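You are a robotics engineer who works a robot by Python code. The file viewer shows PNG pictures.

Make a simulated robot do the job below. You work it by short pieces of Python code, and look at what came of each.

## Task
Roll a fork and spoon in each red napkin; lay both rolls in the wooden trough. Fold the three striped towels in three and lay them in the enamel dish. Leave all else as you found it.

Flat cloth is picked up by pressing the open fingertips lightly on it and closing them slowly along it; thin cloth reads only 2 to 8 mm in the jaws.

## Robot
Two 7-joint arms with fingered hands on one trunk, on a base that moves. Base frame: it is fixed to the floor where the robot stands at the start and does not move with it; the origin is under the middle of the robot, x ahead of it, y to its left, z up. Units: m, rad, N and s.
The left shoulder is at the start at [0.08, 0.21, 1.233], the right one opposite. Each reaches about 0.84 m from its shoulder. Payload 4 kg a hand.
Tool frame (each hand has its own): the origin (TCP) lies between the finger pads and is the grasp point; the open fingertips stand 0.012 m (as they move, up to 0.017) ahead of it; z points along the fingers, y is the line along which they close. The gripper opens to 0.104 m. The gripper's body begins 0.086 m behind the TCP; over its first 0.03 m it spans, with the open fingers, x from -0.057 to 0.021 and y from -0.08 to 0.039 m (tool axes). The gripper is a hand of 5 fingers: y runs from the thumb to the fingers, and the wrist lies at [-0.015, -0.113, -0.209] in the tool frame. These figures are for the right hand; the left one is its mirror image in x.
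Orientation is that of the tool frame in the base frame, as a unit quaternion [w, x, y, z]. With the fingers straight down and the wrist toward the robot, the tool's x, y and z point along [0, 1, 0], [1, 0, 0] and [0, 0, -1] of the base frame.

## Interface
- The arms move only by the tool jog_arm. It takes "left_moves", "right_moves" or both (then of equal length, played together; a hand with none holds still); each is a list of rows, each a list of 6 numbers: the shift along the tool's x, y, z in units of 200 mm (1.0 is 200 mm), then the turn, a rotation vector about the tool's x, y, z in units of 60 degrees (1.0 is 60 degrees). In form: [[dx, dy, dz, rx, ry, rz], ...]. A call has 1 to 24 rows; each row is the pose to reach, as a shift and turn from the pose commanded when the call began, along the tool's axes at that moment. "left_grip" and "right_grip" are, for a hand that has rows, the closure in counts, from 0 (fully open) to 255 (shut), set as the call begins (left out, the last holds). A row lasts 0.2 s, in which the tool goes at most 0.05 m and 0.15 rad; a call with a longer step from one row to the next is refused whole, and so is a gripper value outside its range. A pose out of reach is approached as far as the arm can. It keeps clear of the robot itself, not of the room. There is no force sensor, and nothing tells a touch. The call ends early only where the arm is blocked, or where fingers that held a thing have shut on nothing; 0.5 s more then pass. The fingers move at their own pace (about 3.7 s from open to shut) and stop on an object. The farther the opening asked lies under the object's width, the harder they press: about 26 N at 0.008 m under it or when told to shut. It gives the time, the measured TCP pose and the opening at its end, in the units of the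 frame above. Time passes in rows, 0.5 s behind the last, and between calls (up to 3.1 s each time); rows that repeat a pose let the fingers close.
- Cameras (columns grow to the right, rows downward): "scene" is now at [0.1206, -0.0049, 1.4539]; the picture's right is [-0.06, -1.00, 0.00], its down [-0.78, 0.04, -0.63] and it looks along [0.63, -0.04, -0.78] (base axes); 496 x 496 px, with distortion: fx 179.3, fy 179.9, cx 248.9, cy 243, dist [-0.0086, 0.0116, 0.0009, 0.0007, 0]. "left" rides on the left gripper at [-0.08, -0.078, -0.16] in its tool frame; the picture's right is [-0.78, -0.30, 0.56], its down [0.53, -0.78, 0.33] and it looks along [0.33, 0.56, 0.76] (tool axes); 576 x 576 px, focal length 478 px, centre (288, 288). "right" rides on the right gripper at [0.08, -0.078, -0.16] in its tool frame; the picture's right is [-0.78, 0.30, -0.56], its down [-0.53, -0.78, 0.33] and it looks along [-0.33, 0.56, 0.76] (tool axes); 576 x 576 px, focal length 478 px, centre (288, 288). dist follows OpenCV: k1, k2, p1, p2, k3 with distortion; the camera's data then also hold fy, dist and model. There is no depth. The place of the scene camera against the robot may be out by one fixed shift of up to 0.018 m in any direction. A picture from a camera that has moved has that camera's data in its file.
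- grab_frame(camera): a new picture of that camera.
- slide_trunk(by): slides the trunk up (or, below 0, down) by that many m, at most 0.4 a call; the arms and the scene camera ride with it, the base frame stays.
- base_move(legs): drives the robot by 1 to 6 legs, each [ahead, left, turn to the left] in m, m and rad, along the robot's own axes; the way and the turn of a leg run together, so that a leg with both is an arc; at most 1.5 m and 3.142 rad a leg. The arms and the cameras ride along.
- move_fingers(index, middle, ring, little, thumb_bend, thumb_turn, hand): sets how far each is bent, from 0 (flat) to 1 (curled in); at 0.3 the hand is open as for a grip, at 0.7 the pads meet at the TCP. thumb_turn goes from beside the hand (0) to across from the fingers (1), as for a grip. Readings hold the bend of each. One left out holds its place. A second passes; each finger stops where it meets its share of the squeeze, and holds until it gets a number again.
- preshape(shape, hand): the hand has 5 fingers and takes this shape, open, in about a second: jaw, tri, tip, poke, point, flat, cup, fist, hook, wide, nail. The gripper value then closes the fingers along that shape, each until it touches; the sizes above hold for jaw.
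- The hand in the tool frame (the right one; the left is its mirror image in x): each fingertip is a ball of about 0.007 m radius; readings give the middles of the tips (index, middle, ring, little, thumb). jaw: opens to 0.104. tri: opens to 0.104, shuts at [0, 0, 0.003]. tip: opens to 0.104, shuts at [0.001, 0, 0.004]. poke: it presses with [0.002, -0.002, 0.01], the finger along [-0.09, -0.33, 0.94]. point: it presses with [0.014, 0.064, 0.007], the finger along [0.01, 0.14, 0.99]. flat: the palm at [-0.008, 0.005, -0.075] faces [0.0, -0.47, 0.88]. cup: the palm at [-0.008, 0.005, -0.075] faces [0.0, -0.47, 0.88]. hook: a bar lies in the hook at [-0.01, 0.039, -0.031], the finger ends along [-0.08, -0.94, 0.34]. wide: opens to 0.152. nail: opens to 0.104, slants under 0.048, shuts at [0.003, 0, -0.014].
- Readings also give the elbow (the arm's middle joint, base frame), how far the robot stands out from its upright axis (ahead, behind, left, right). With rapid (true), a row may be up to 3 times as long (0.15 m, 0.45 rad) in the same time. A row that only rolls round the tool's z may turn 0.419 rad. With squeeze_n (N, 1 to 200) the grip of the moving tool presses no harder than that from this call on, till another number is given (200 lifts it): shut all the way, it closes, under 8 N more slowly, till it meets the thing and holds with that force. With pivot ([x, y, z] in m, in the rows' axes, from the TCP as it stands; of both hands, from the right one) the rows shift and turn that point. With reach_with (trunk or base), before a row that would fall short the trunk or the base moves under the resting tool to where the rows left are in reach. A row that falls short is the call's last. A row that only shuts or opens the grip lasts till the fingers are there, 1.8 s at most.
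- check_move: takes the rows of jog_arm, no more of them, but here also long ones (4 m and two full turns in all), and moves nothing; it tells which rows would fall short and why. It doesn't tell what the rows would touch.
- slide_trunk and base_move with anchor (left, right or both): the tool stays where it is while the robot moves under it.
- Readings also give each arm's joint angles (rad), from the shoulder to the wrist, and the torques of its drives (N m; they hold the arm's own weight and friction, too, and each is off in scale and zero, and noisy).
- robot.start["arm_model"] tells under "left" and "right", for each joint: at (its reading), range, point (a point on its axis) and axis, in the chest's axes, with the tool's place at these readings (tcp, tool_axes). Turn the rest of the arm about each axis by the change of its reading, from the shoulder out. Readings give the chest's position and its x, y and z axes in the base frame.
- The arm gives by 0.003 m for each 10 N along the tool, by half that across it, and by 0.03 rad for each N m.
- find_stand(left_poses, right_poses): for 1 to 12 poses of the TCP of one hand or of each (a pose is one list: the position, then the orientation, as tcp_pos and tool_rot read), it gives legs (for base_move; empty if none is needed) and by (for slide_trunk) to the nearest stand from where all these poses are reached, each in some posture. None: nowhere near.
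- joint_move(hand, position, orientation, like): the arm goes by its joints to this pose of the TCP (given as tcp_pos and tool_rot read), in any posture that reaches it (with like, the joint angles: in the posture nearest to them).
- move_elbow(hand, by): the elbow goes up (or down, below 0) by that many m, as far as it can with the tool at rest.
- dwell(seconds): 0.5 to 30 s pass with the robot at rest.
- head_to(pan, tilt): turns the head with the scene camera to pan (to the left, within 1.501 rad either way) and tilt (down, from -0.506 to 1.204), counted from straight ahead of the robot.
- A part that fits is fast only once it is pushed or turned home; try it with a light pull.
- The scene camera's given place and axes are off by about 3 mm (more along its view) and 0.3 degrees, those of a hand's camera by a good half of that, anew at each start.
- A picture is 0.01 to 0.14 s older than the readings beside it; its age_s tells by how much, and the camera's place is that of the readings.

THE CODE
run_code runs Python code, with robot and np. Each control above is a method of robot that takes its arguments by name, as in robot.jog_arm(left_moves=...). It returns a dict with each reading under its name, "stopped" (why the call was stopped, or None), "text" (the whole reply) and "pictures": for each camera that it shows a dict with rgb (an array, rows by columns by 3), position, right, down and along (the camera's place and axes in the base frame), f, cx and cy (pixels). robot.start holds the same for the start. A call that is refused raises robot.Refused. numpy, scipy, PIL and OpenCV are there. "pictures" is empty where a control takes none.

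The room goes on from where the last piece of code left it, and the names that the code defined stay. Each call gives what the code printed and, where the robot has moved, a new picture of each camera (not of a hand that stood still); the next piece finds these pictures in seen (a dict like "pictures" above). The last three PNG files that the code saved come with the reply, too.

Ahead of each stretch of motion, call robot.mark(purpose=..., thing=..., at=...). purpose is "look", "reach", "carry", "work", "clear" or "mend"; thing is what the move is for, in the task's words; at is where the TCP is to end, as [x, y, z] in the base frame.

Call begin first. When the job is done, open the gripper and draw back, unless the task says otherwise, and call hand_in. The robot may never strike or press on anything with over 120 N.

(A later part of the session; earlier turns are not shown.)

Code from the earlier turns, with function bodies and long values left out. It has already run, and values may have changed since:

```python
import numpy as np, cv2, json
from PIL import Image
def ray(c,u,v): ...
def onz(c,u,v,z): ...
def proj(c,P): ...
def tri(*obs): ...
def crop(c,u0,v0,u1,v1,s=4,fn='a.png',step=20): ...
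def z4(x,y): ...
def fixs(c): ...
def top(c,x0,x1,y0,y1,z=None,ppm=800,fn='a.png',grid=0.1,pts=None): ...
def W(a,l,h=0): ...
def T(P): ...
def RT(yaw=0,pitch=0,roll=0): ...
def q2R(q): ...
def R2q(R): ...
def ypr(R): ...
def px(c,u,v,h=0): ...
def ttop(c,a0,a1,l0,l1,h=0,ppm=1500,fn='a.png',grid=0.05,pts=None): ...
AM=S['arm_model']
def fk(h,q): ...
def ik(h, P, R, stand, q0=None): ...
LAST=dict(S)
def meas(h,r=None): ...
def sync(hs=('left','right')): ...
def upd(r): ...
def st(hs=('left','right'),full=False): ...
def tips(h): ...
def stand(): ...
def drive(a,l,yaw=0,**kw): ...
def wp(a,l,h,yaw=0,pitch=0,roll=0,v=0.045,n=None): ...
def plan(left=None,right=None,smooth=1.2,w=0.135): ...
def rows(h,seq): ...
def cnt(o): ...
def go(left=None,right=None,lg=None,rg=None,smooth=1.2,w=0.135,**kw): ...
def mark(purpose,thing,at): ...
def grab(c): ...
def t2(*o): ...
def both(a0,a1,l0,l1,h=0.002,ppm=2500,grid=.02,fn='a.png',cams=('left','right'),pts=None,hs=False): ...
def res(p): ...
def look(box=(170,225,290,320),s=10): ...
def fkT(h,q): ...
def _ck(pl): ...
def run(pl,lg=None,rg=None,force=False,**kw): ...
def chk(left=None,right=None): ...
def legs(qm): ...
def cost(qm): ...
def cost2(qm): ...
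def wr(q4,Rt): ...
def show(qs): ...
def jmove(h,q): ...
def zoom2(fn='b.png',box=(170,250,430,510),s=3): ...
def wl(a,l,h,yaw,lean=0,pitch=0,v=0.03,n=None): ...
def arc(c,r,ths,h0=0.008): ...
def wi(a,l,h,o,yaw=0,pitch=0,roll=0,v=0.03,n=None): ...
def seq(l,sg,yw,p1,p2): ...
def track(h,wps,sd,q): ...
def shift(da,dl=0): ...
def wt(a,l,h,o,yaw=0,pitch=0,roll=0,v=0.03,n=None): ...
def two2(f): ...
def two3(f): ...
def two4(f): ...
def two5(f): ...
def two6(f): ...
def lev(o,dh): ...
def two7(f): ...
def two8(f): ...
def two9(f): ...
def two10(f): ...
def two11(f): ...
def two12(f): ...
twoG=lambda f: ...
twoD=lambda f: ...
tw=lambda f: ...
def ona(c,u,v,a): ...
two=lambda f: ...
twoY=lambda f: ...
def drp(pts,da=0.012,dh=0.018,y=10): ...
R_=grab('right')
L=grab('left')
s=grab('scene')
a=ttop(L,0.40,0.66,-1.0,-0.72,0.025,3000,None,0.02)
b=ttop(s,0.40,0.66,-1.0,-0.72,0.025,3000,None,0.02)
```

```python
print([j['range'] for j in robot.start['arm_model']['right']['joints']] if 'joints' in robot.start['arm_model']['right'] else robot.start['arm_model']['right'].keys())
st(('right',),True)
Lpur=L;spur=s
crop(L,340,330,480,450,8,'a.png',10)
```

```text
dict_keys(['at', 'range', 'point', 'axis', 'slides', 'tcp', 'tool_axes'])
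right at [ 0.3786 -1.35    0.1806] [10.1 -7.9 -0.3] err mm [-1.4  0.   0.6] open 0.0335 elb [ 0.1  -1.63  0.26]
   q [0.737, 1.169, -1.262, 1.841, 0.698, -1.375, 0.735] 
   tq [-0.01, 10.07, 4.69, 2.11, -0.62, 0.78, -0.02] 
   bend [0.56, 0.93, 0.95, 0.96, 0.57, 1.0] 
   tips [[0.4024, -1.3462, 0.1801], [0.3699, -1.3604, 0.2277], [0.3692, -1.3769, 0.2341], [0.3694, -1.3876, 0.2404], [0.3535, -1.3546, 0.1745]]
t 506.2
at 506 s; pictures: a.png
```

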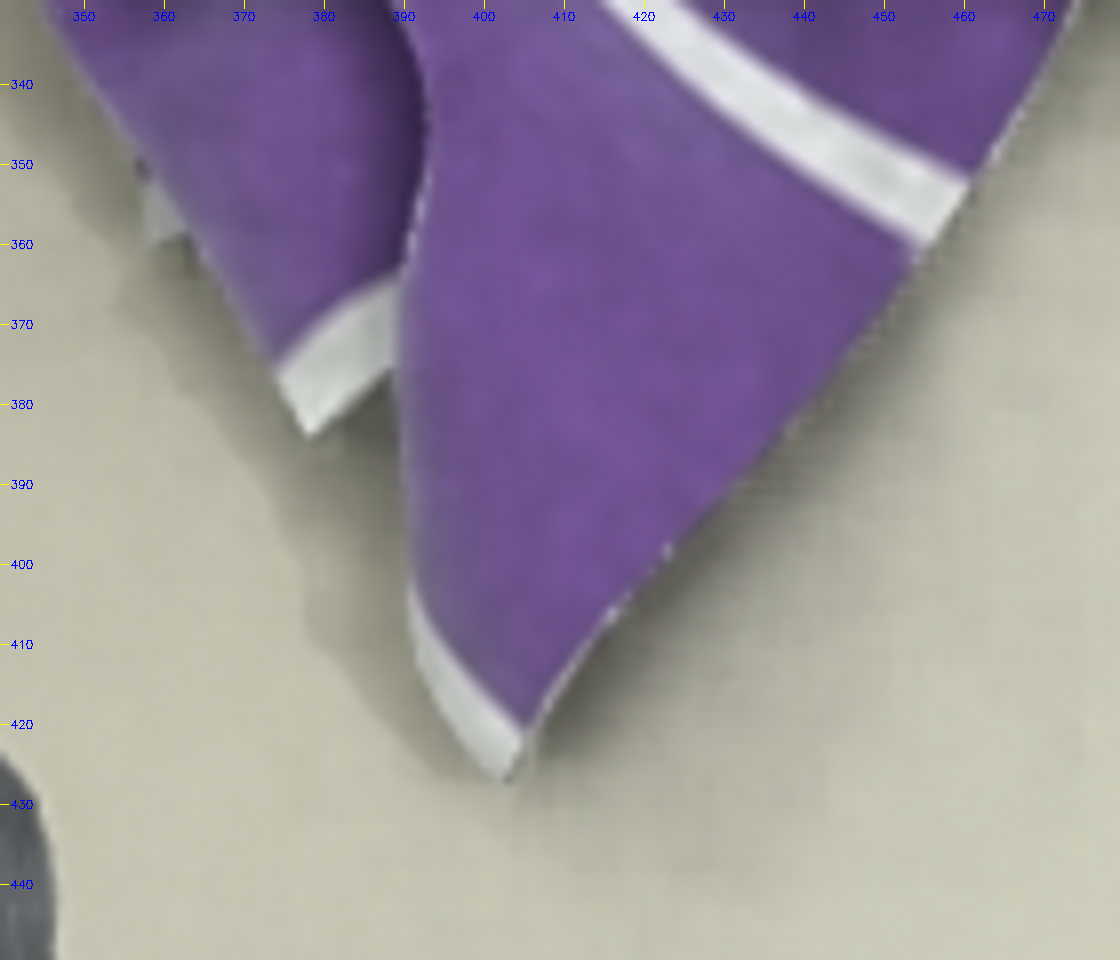

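```python
print(np.array(AM['right']['range']).round(2).tolist())
q0=np.array(LAST['right_joint angles'])
for sa,sl in [(-0.18,-1.0),(-0.18,-0.92),(-0.18,-0.85),(-0.22,-0.85),(-0.22,-0.78)]:
    for yaw in (0,15):
        w=wt(0.468,-0.779,0.008,0.045,yaw,-40)
        q,e=ik('right',w['p'],w['R'],(sa,sl,1.228,0),q0)
        print(sa,sl,yaw,q.round(2),round(e,4))
```

```text
[[-1.87, 1.87], [-1.15, 2.16], [-2.57, 2.57], [0.03, 2.57], [-2.86, 2.86], [-2.01, 2.01], [-3.0, 3.0]]
-0.18 -1.0 0 [-0.79  1.14 -1.79  0.08  0.08 -0.81  1.98] 0.1364
-0.18 -1.0 15 [-0.61  1.13 -1.72  0.29 -0.23 -0.66  2.04] 0.0005
-0.18 -0.92 0 [-0.41  1.08 -1.63  0.58 -0.23 -1.01  1.95] 0.0003
-0.18 -0.92 15 [-0.2   1.02 -1.57  0.76 -0.47 -0.76  1.89] 0.0003
-0.18 -0.85 0 [-0.11  1.   -1.61  0.89 -0.38 -1.04  1.87] 0.0002
-0.18 -0.85 15 [ 0.07  0.92 -1.51  0.99 -0.59 -0.71  1.77] 0.0003
-0.22 -0.85 0 [-0.2   1.06 -1.61  0.67 -0.34 -0.9   1.92] 0.0003
-0.22 -0.85 15 [-0.02  0.99 -1.49  0.78 -0.6  -0.59  1.86] 0.0004
-0.22 -0.78 0 [ 0.07  0.99 -1.58  0.89 -0.47 -0.87  1.85] 0.0003
-0.22 -0.78 15 [ 0.2   0.84 -1.31  0.95 -0.7  -0.46  1.64] 0.0005
at 506 s; pictures: none, as the robot has not moved
```

```python
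mark('reach','purple striped towel',(0.44,-0.78,0.04))
drive(-0.185,-0.86)
go(None,[wp(0.385,-0.88,0.12,6,-25),wt(0.412,-0.783,0.02,0.05,5,-40,v=0.035)],rg=0.05)
st(('left','right'),True)
R_=grab('right');s=grab('scene')
crop(R_,60,200,400,540,4,'a.png',20)
crop(s,170,190,290,270,8,'b.png',10)
```

```text
stand [-0.185  -0.8594  1.2287  0.1146]
left at [ 0.4164 -0.4056  0.1405] [-4.6 -5.1  0.2] err mm [-0.2 -2.   1. ] open 0.036 elb [-0.01 -0.38  0.28]
   q [1.173, 1.267, -1.246, 1.19, 1.276, -1.012, -0.171] 
   tq [-0.18, 19.21, 7.1, 3.79, 0.13, 0.83, 0.02] 
   bend [0.56, 0.93, 0.95, 0.96, 0.56, 1.0] 
   tips [[0.4401, -0.4073, 0.1384], [0.4091, -0.3957, 0.1868], [0.4066, -0.3791, 0.1946], [0.4046, -0.3668, 0.2016], [0.3922, -0.4035, 0.1351]]
right at [ 0.4338 -0.7835  0.0432] [  5.2 -40.   -0. ] err mm [-0.4 -2.5  0.7] open 0.0485 elb [ 0.12 -1.1   0.18]
   q [0.037, 0.841, -1.487, 1.189, -0.56, -1.075, 1.672] 
   tq [0.35, 10.76, 3.42, 4.41, -1.17, 0.0, -0.03] 
   bend [0.5, 0.93, 0.95, 0.96, 0.51, 1.0] 
   tips [[0.4611, -0.7818, 0.0605], [0.4009, -0.7955, 0.0775], [0.396, -0.8121, 0.081], [0.3923, -0.8231, 0.0855], [0.4103, -0.7861, 0.0198]]
t 511.0
at 511 s; pictures: scene, right, left, a.png, b.png
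```

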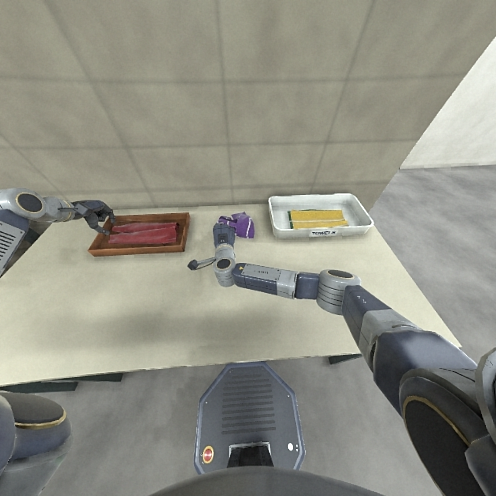

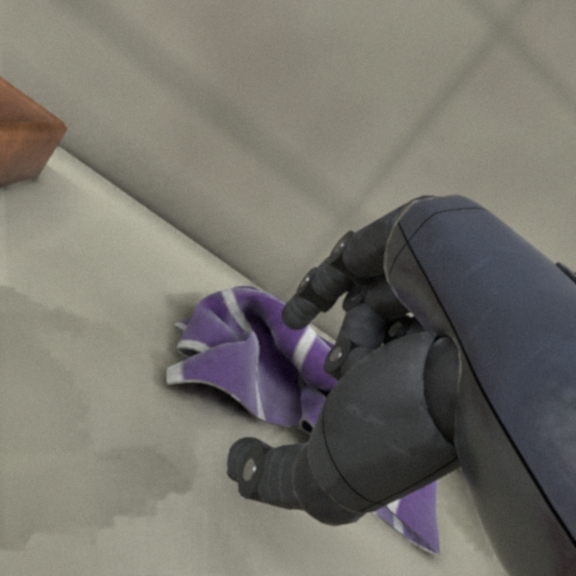

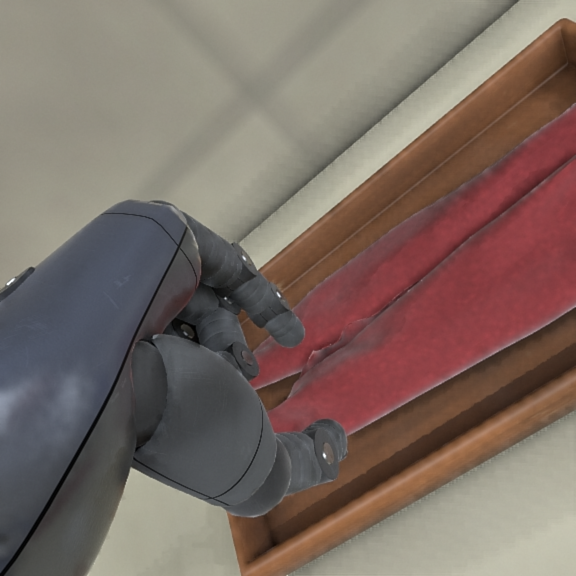

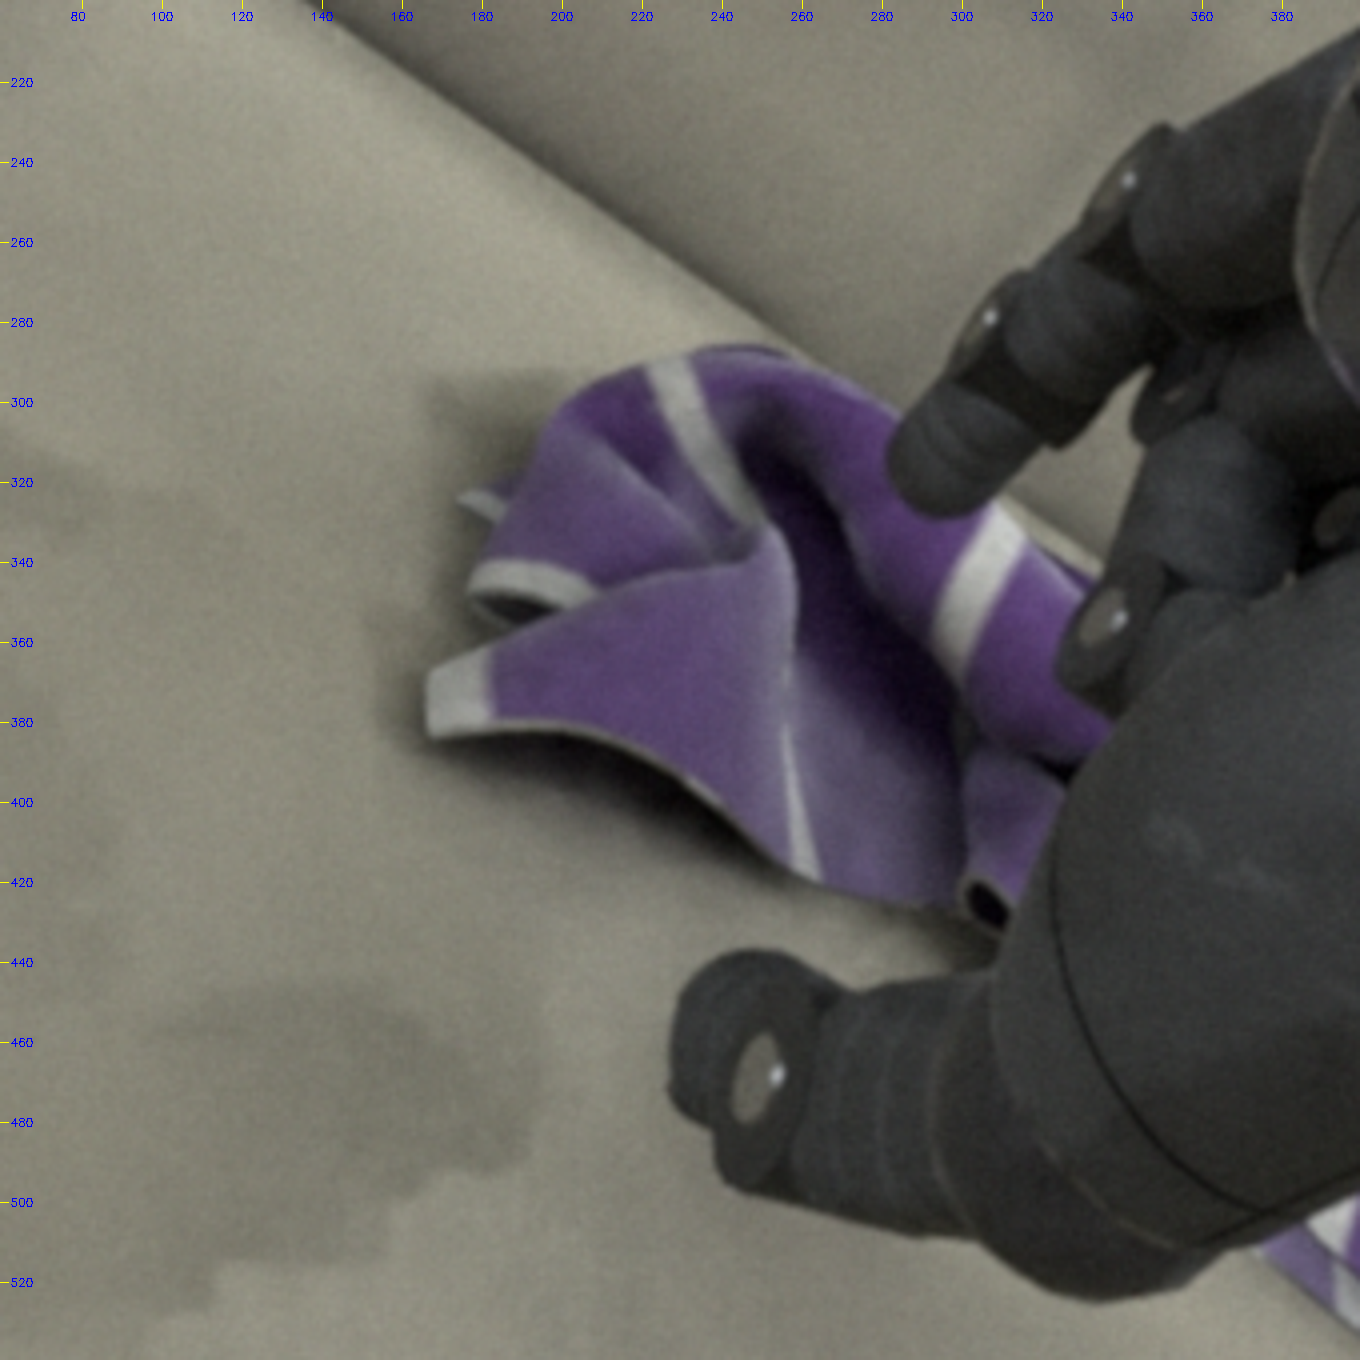

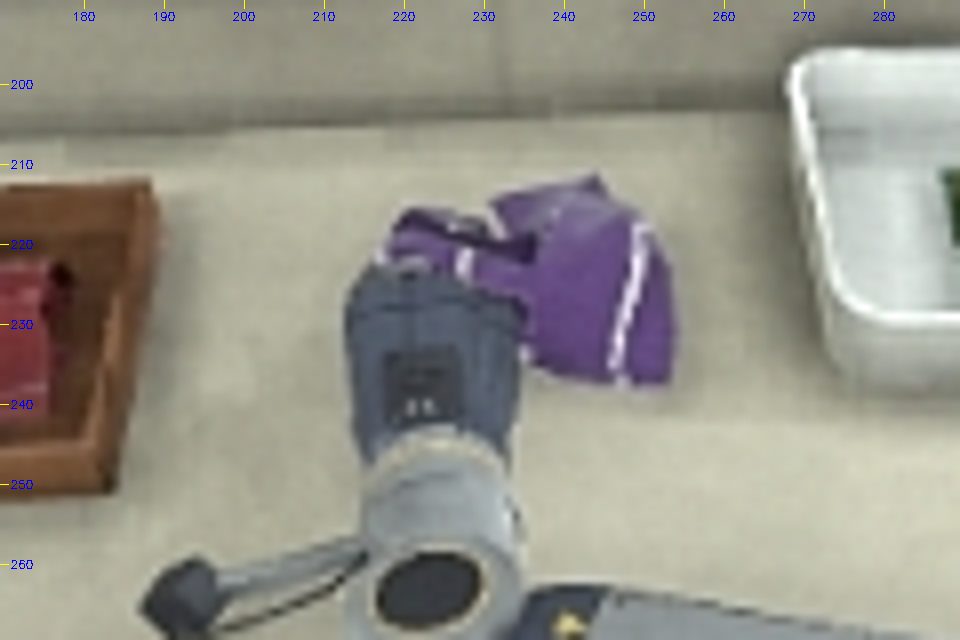

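```python
print('D1',t2((R_,167,384),(Lpur,402.5,427)))
print('stripe in',t2((R_,182,380),(Lpur,405.5,421)))
print('s1',t2((R_,262,418),(Lpur,457.5,356.5)))
print('flute',t2((R_,177,349),(Lpur,378,383)))
edgeL=np.array([(402.5,427),(405.5,421),(410,413),(416,406),(423,398.5),(431,390.5),(439,382),(447,372),(455,361),(461,352)],float)
tt=np.linspace(0,len(edgeL)-1,90);E=np.c_[np.interp(tt,range(len(edgeL)),edgeL[:,0]),np.interp(tt,range(len(edgeL)),edgeL[:,1])]
for u,v in [(175,382),(190,381),(200,382),(210,384.5),(220,388.5),(230,394),(240,402),(250,411)]:
    r=[t2((R_,u,v),(Lpur,*e)) for e in E];k=np.argmin([x[1][0] for x in r]);print((u,v),r[k][0].round(4),r[k][1])
```

```text
D1 (array([ 0.454 , -0.754 ,  0.0018]), [0.0005, 0.0005])
stripe in (array([ 0.4544, -0.7586,  0.0069]), [0.0009, 0.0009])
s1 (array([ 0.4728, -0.8072,  0.0021]), [0.0007, 0.0007])
flute (array([ 0.4887, -0.7532,  0.0011]), [0.0004, 0.0004])
(175, 382) [ 0.4522 -0.7555  0.0061] [0.0001, 0.0001]
(190, 381) [ 0.4526 -0.7604  0.0102] [0.0001, 0.0001]
(200, 382) [ 0.4543 -0.7647  0.0114] [0.0001, 0.0001]
(210, 384.5) [ 0.4554 -0.7693  0.0124] [0.0001, 0.0001]
(220, 388.5) [ 0.4568 -0.7746  0.0125] [0.0, 0.0]
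(230, 394) [ 0.4583 -0.7804  0.0121] [0.0001, 0.0001]
(240, 402) [ 0.461  -0.7876  0.0099] [0.0001, 0.0001]
(250, 411) [ 0.4652 -0.7959  0.0065] [0.0001, 0.0001]
at 511 s; pictures: none, as the robot has not moved
```

```python
mark('reach','purple striped towel',(0.48,-0.771,0.022))
go(None,[wt(0.436,-0.772,0.011,0.034,5,-34,n=3),wt(0.446,-0.770,0.0072,0.027,5,-33,n=2.5),wt(0.453,-0.770,0.007,0.027,5,-35,n=1.5),wt(0.460,-0.770,0.0076,0.027,5,-46,n=3),wt(0.473,-0.771,0.008,0.027,5,-47,n=2.5)],rg=0.027)
st(('right',),True)
R_=grab('right')
crop(R_,100,240,400,540,4,'a.png',20)
```

```text
right at [ 0.4838 -0.7714  0.0254] [  4.9 -47.    0.1] err mm [-0.6 -1.4  0.7] open 0.026 elb [ 0.12 -1.06  0.18]
   q [-0.136, 0.878, -1.452, 0.834, -0.747, -0.962, 1.955] 
   tq [-0.19, 12.88, 2.74, 3.12, -0.79, -0.33, -0.02] 
   bend [0.59, 0.93, 0.95, 0.96, 0.61, 1.0] 
   tips [[0.5001, -0.7696, 0.0367], [0.447, -0.7836, 0.0553], [0.4416, -0.8003, 0.058], [0.4374, -0.8113, 0.0618], [0.4719, -0.773, 0.0084]]
t 514.1
at 514 s; pictures: scene, right, a.png
```

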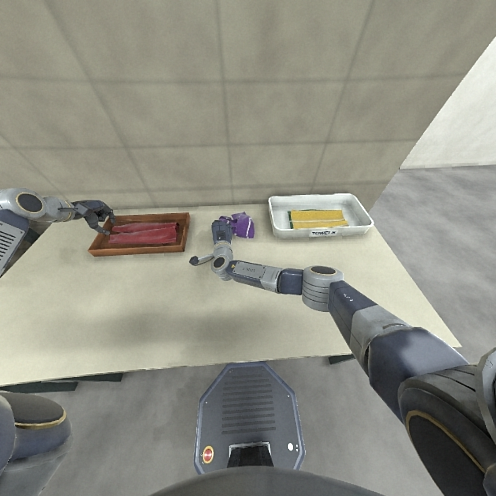

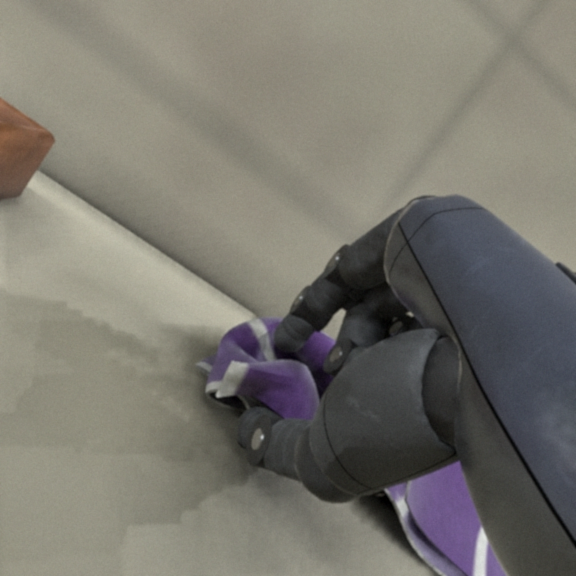

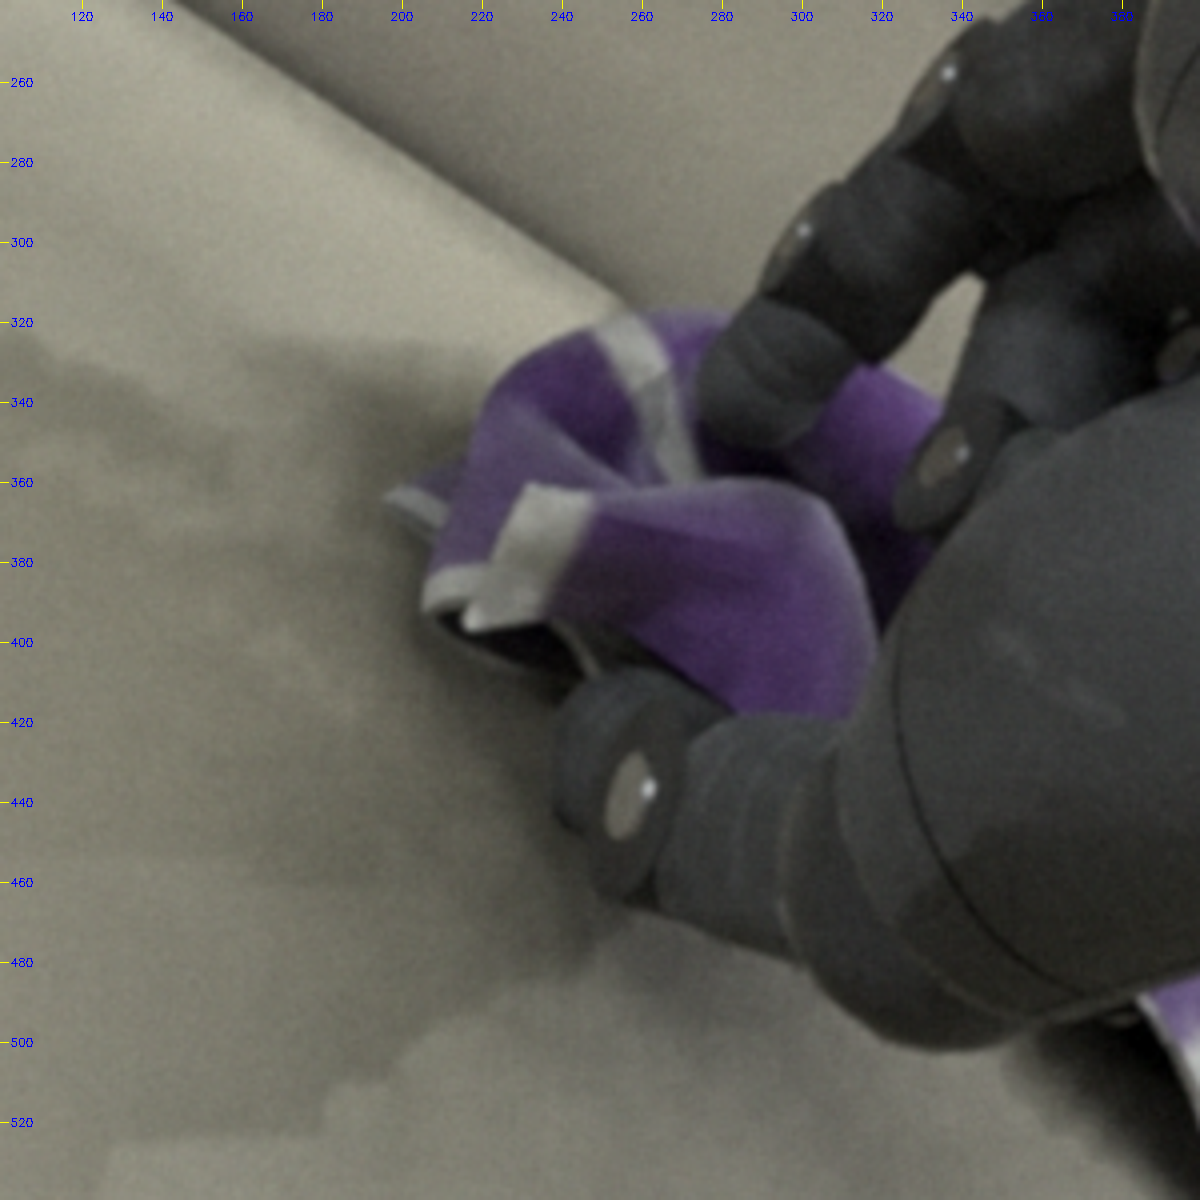

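```python
go(None,[wt(0.474,-0.770,0.009,0.027,5,-35,n=2.5)])
go(None,[wt(0.477,-0.770,0.012,0.012,5,-33,n=3),wt(0.480,-0.770,0.015,0.0,5,-33,n=3),wt(0.480,-0.770,0.015,0.0,5,-33,n=2)],rg=0,squeeze_n=10)
mark('carry','purple striped towel',(0.45,-0.78,0.07))
go(None,[wp(0.46,-0.775,0.07,5,-30,v=0.02)])
st(('right',),True)
R_=grab('right')
crop(R_,100,240,400,540,4,'a.png',20)
```

```text
right at [ 0.4594 -0.7771  0.0708] [  4.6 -30.1   0.4] err mm [-0.6 -2.1  0.8] open 0.0 elb [ 0.14 -1.09  0.21]
   q [-0.016, 0.969, -1.354, 1.15, -0.213, -1.049, 1.424] 
   tq [-0.23, 12.82, 3.94, 3.56, -0.97, 0.24, -0.02] 
   bend [0.66, 1.0, 1.0, 1.0, 0.7, 1.0] 
   tips [[0.4665, -0.7752, 0.0692], [0.4291, -0.7896, 0.1214], [0.4251, -0.8048, 0.1244], [0.4236, -0.8177, 0.1285], [0.455, -0.7762, 0.064]]
t 519.3
at 519 s; pictures: scene, right, a.png
```

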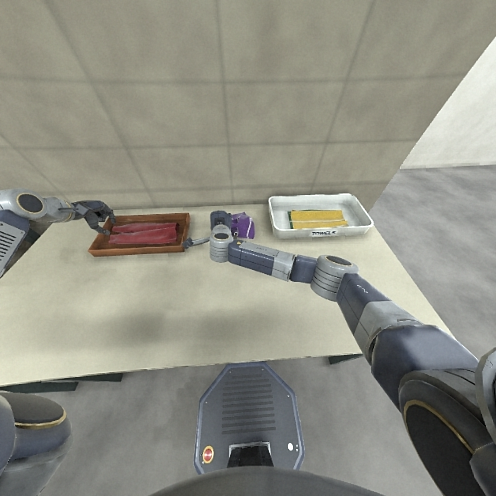

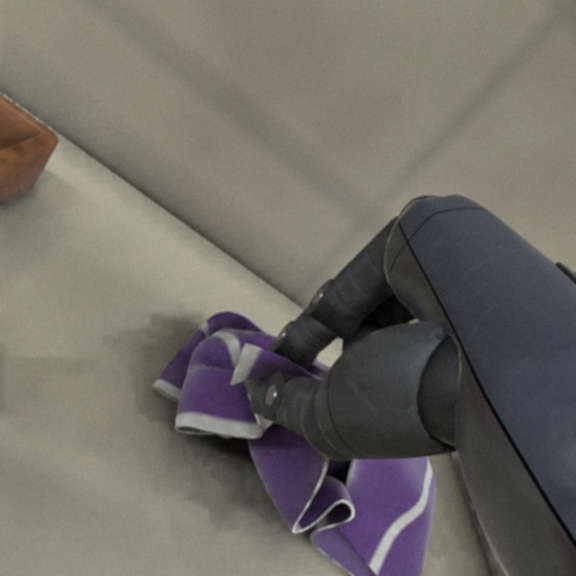

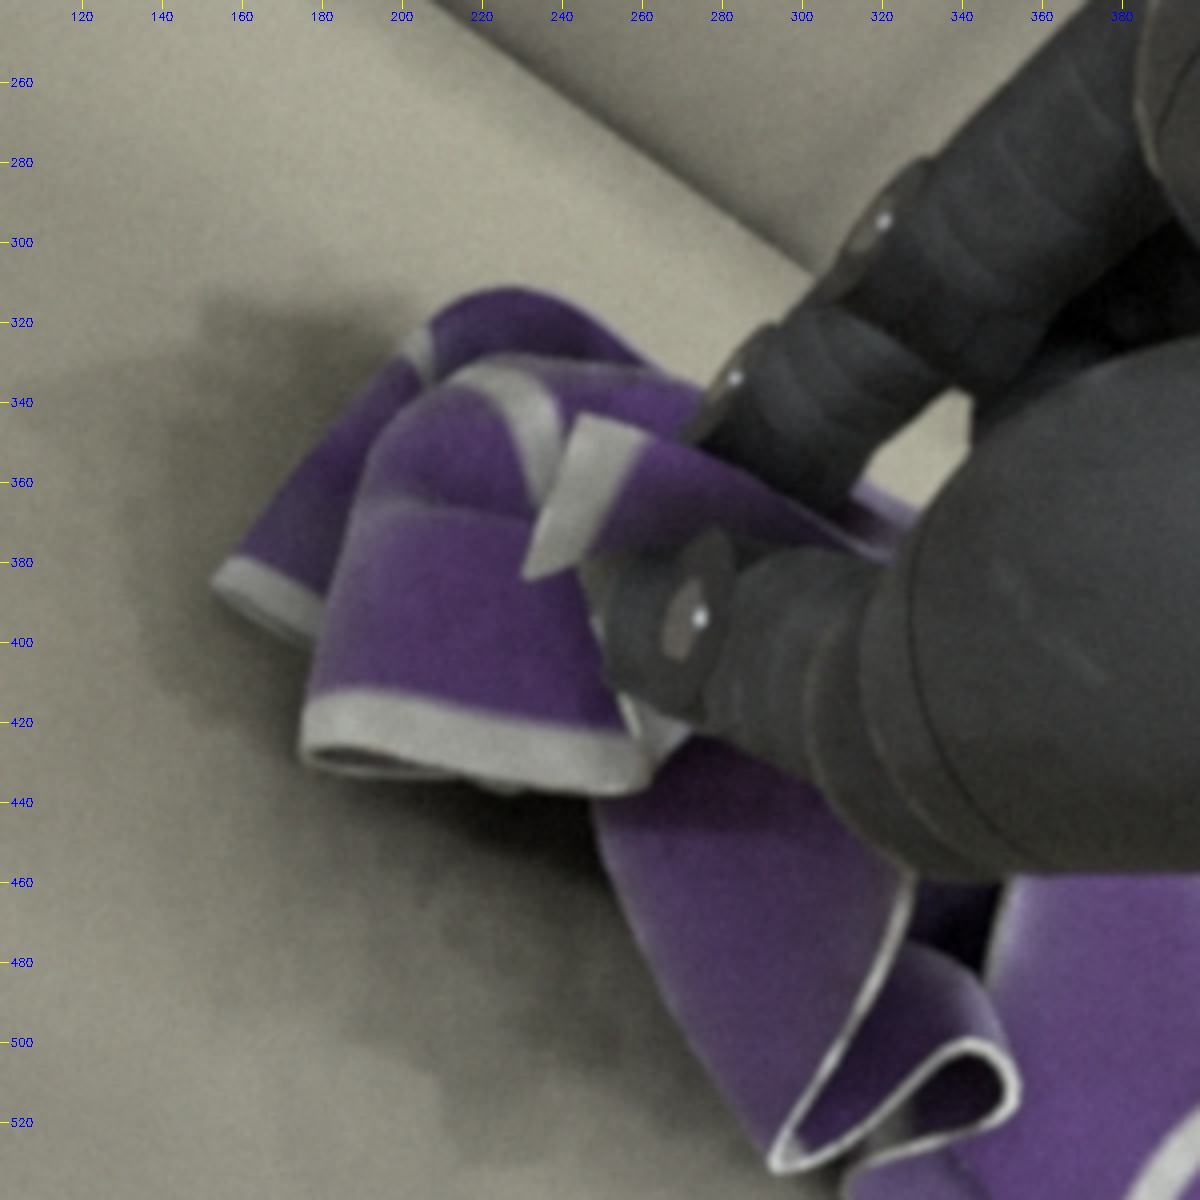

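```python
mark('work','purple striped towel',(0.34,-0.94,0.50))
go([wp(0.37,-0.48,0.2,-10,-10),wp(0.30,-0.64,0.33,-15,-15)],[wp(0.44,-0.83,0.27,6,-25,v=0.04),wp(0.34,-0.94,0.50,10,-22,v=0.04)],lg=0.06)
st(('left','right'),False)
s=grab('scene');crop(s,170,60,350,270,5,'b.png',10)
```

```text
left at [ 0.2983 -0.6429  0.331 ] [-14.9 -15.1   0.2] err mm [-1.7 -2.9  1. ] open 0.0575 elb [-0.01 -0.37  0.36]
right at [ 0.3393 -0.9438  0.5001] [  9.9 -22.2   0.2] err mm [-0.7 -3.8  0.1] open 0.0 elb [ 0.16 -1.2   0.44]
t 523.2
at 524 s; pictures: scene, right, left, b.png
```

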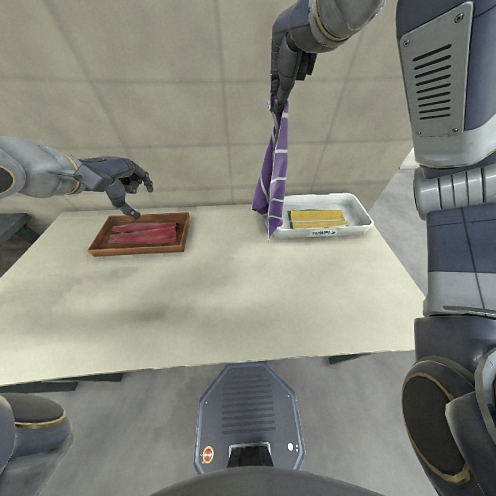

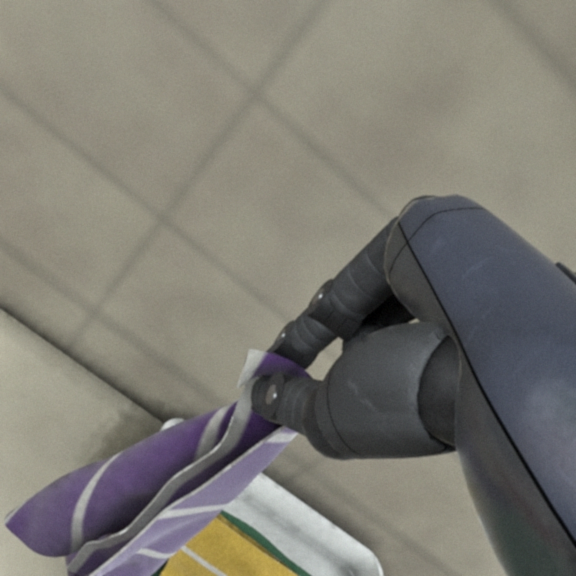

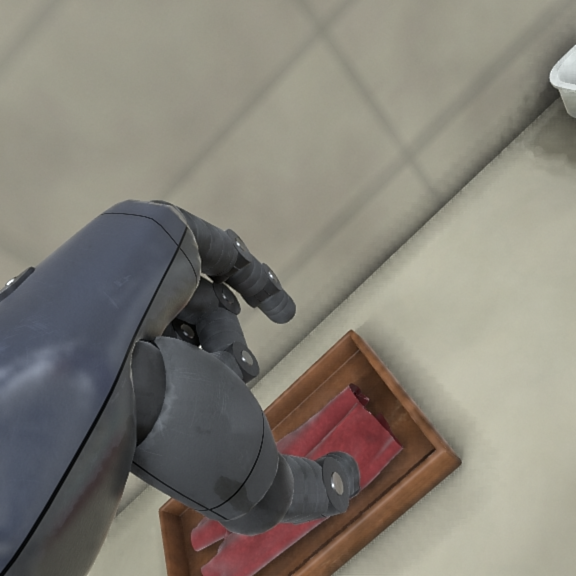

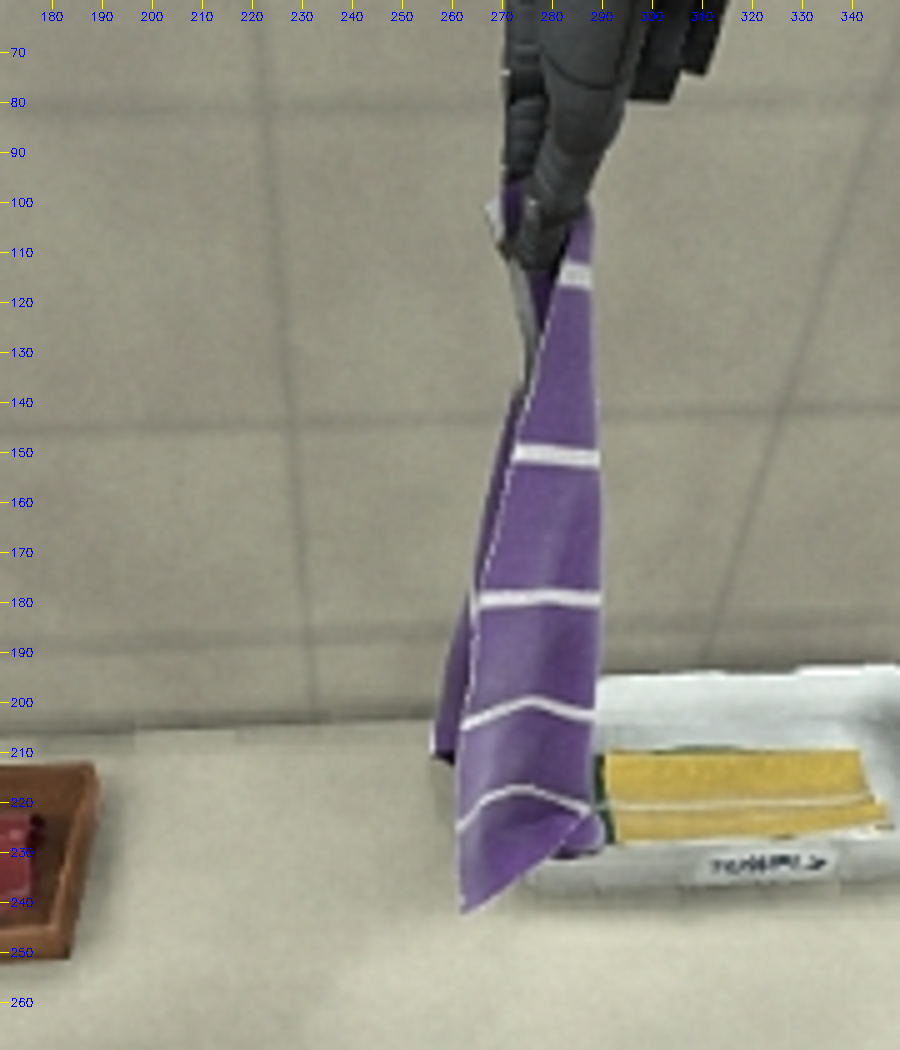

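```python
s=grab('scene');R_=grab('right')
crop(s,235,80,315,255,6,'b.png',10)
crop(R_,0,330,330,576,4,'a.png',20)
print(T(s['position']),T(R_['position']))
```

```text
[-0.0534 -0.8729  0.5937] [ 0.1955 -0.8876  0.6187]
at 528 s; pictures: b.png, a.png
```

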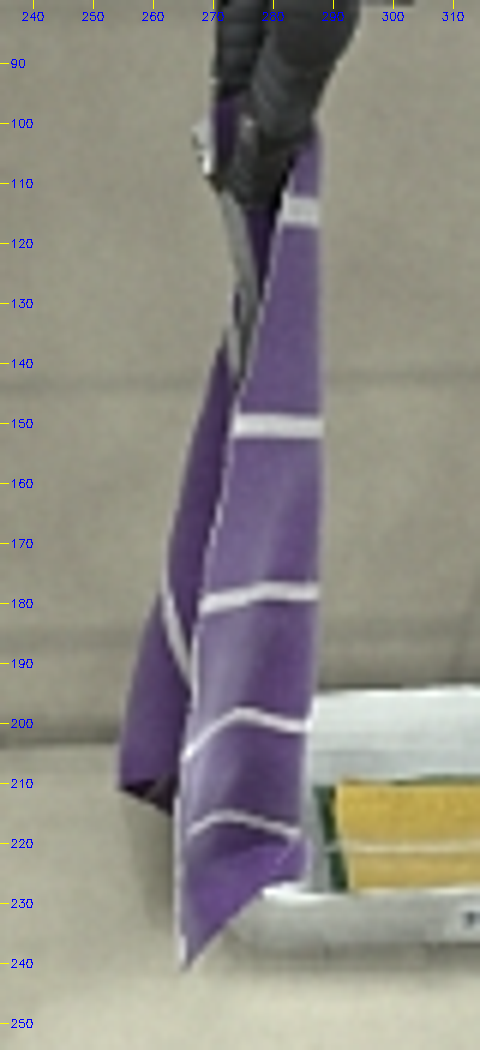

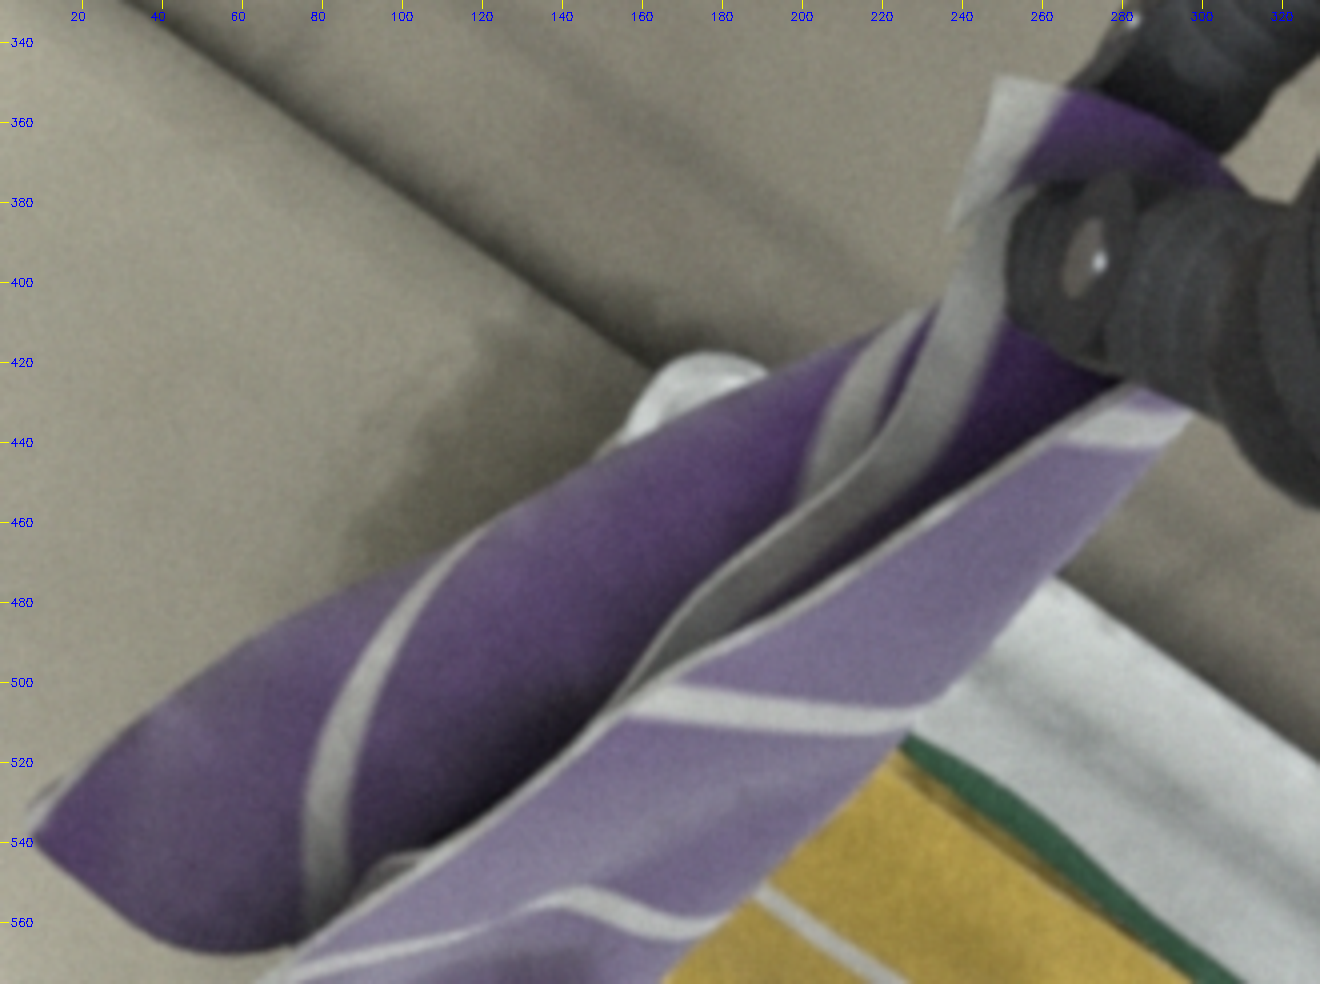

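```python
mark('reach','purple striped towel',(0.335,-0.82,0.28))
go([wp(0.335,-0.82,0.28,-12,-8,-55)],None,lg=0.06)
st(('left',),True)
L=grab('left');s=grab('scene');R_=grab('right')
Image.fromarray(L['rgb']).resize((1152,1152),Image.BICUBIC).save('a.png')
crop(s,195,80,315,255,6,'b.png',10)
```

```text
left at [ 0.3329 -0.8224  0.2802] [-11.7  -7.9 -54.8] err mm [-2.1 -2.4  0.2] open 0.0575 elb [ 0.05 -0.45  0.22]
   q [0.86, 1.054, -1.108, 1.772, 1.464, -0.932, 0.705] 
   tq [0.38, 14.91, 7.09, 3.6, 0.2, 1.0, 0.0] 
   bend [0.47, 0.93, 0.95, 0.96, 0.5, 1.0] 
   tips [[0.3684, -0.8327, 0.2828], [0.3354, -0.7783, 0.2987], [0.3369, -0.7623, 0.2897], [0.3379, -0.7493, 0.2836], [0.2958, -0.8169, 0.2733]]
t 530.0
at 530 s; pictures: scene, left, a.png, b.png
```

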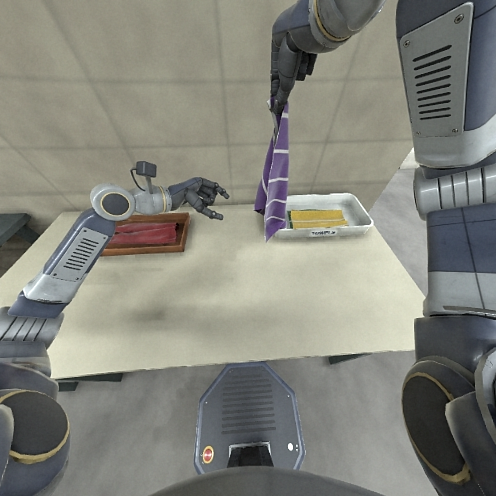

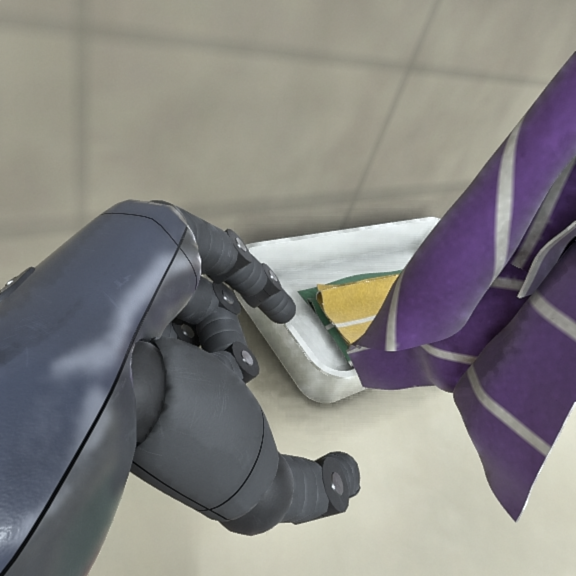

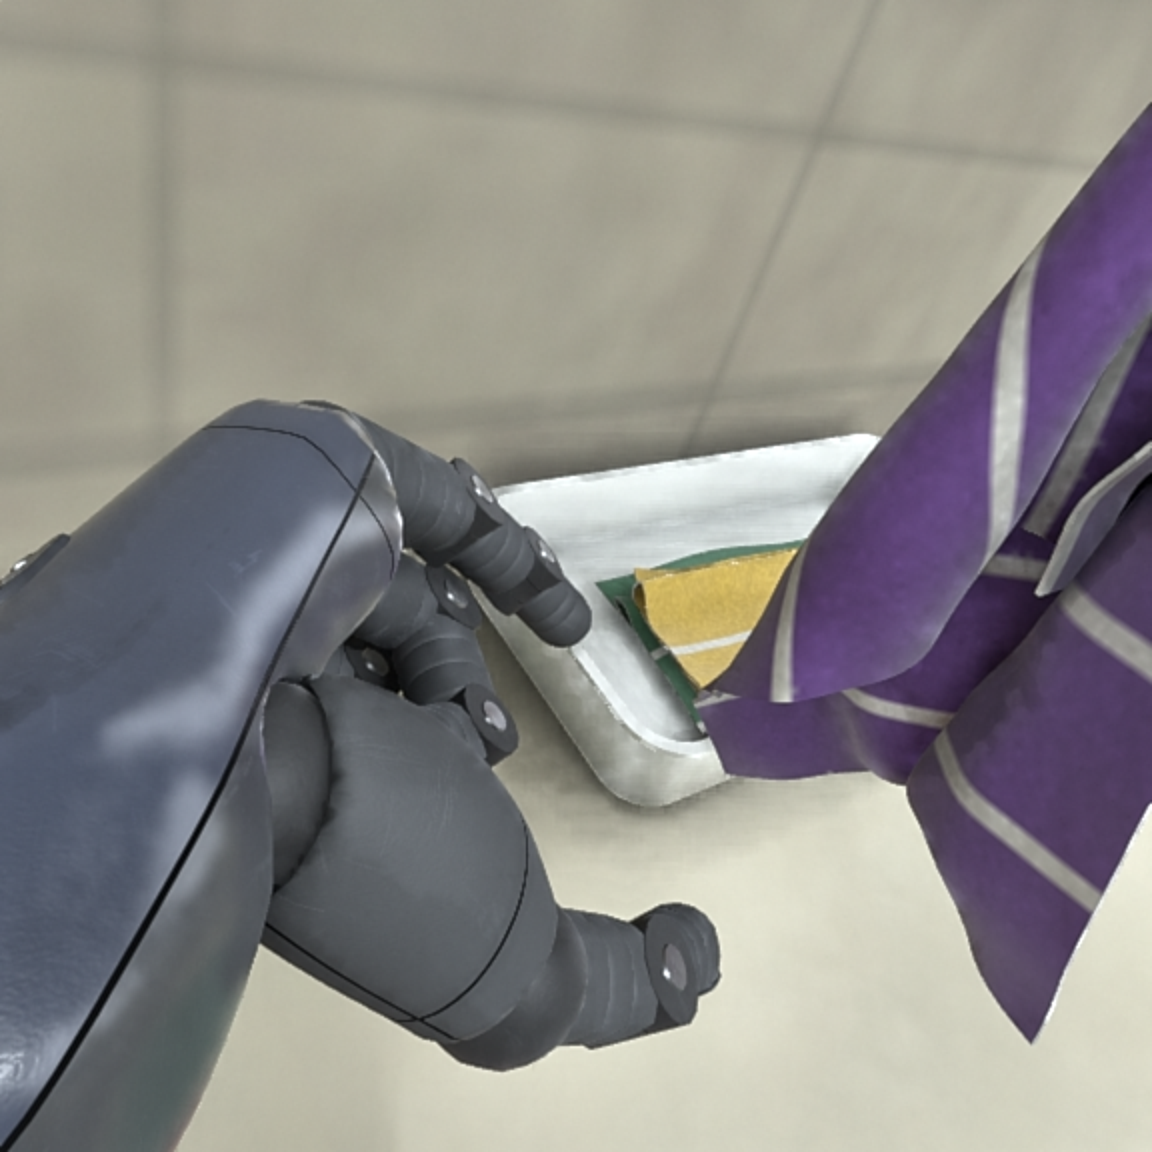

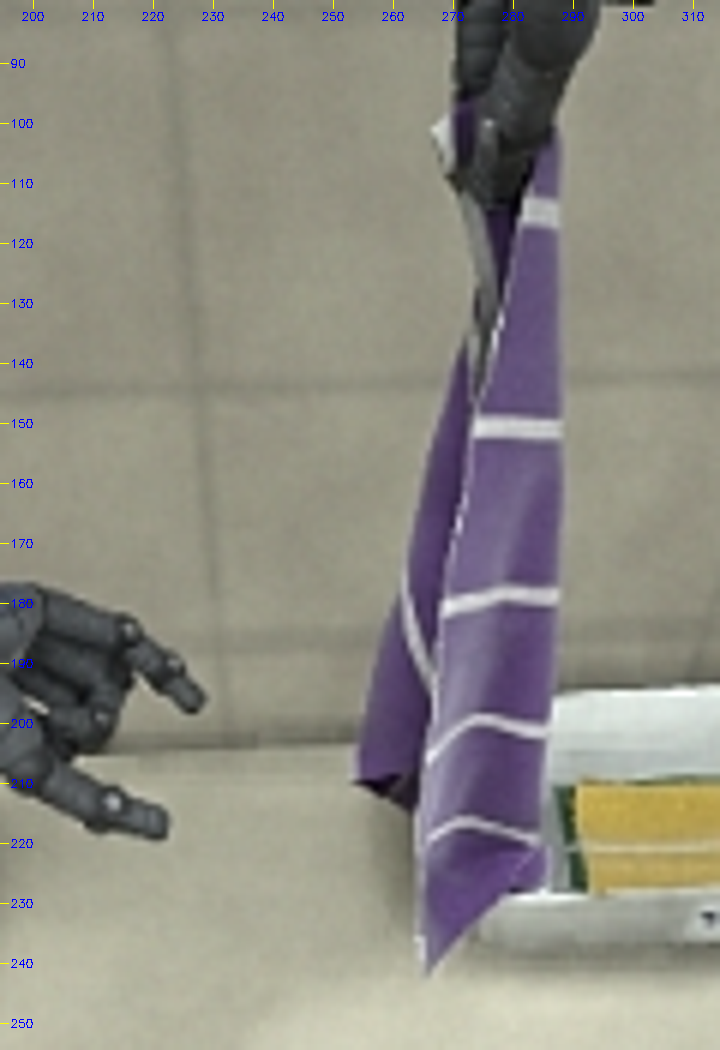

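```python
Ls=[];Rs=[]
for i in range(4):
    Ls.append(grab('left'));Rs.append(grab('right'))
big=lambda c,u0,v0,u1,v1,k:np.array(Image.fromarray(c['rgb'][v0:v1,u0:u1]).resize(((u1-u0)*k,(v1-v0)*k),Image.BICUBIC))
Image.fromarray(np.vstack([np.hstack([big(c,440,180,576,380,3) for c in Ls]),np.hstack([big(c,40,440,176,576,3) for c in Rs])])).save('a.png')
L=Ls[-1];R_=Rs[-1]
crop(L,416,140,576,400,4,'b.png',10);crop(R_,0,400,280,576,5,'c.png',10)
```

```text
at 530 s; pictures: a.png, b.png, c.png
```

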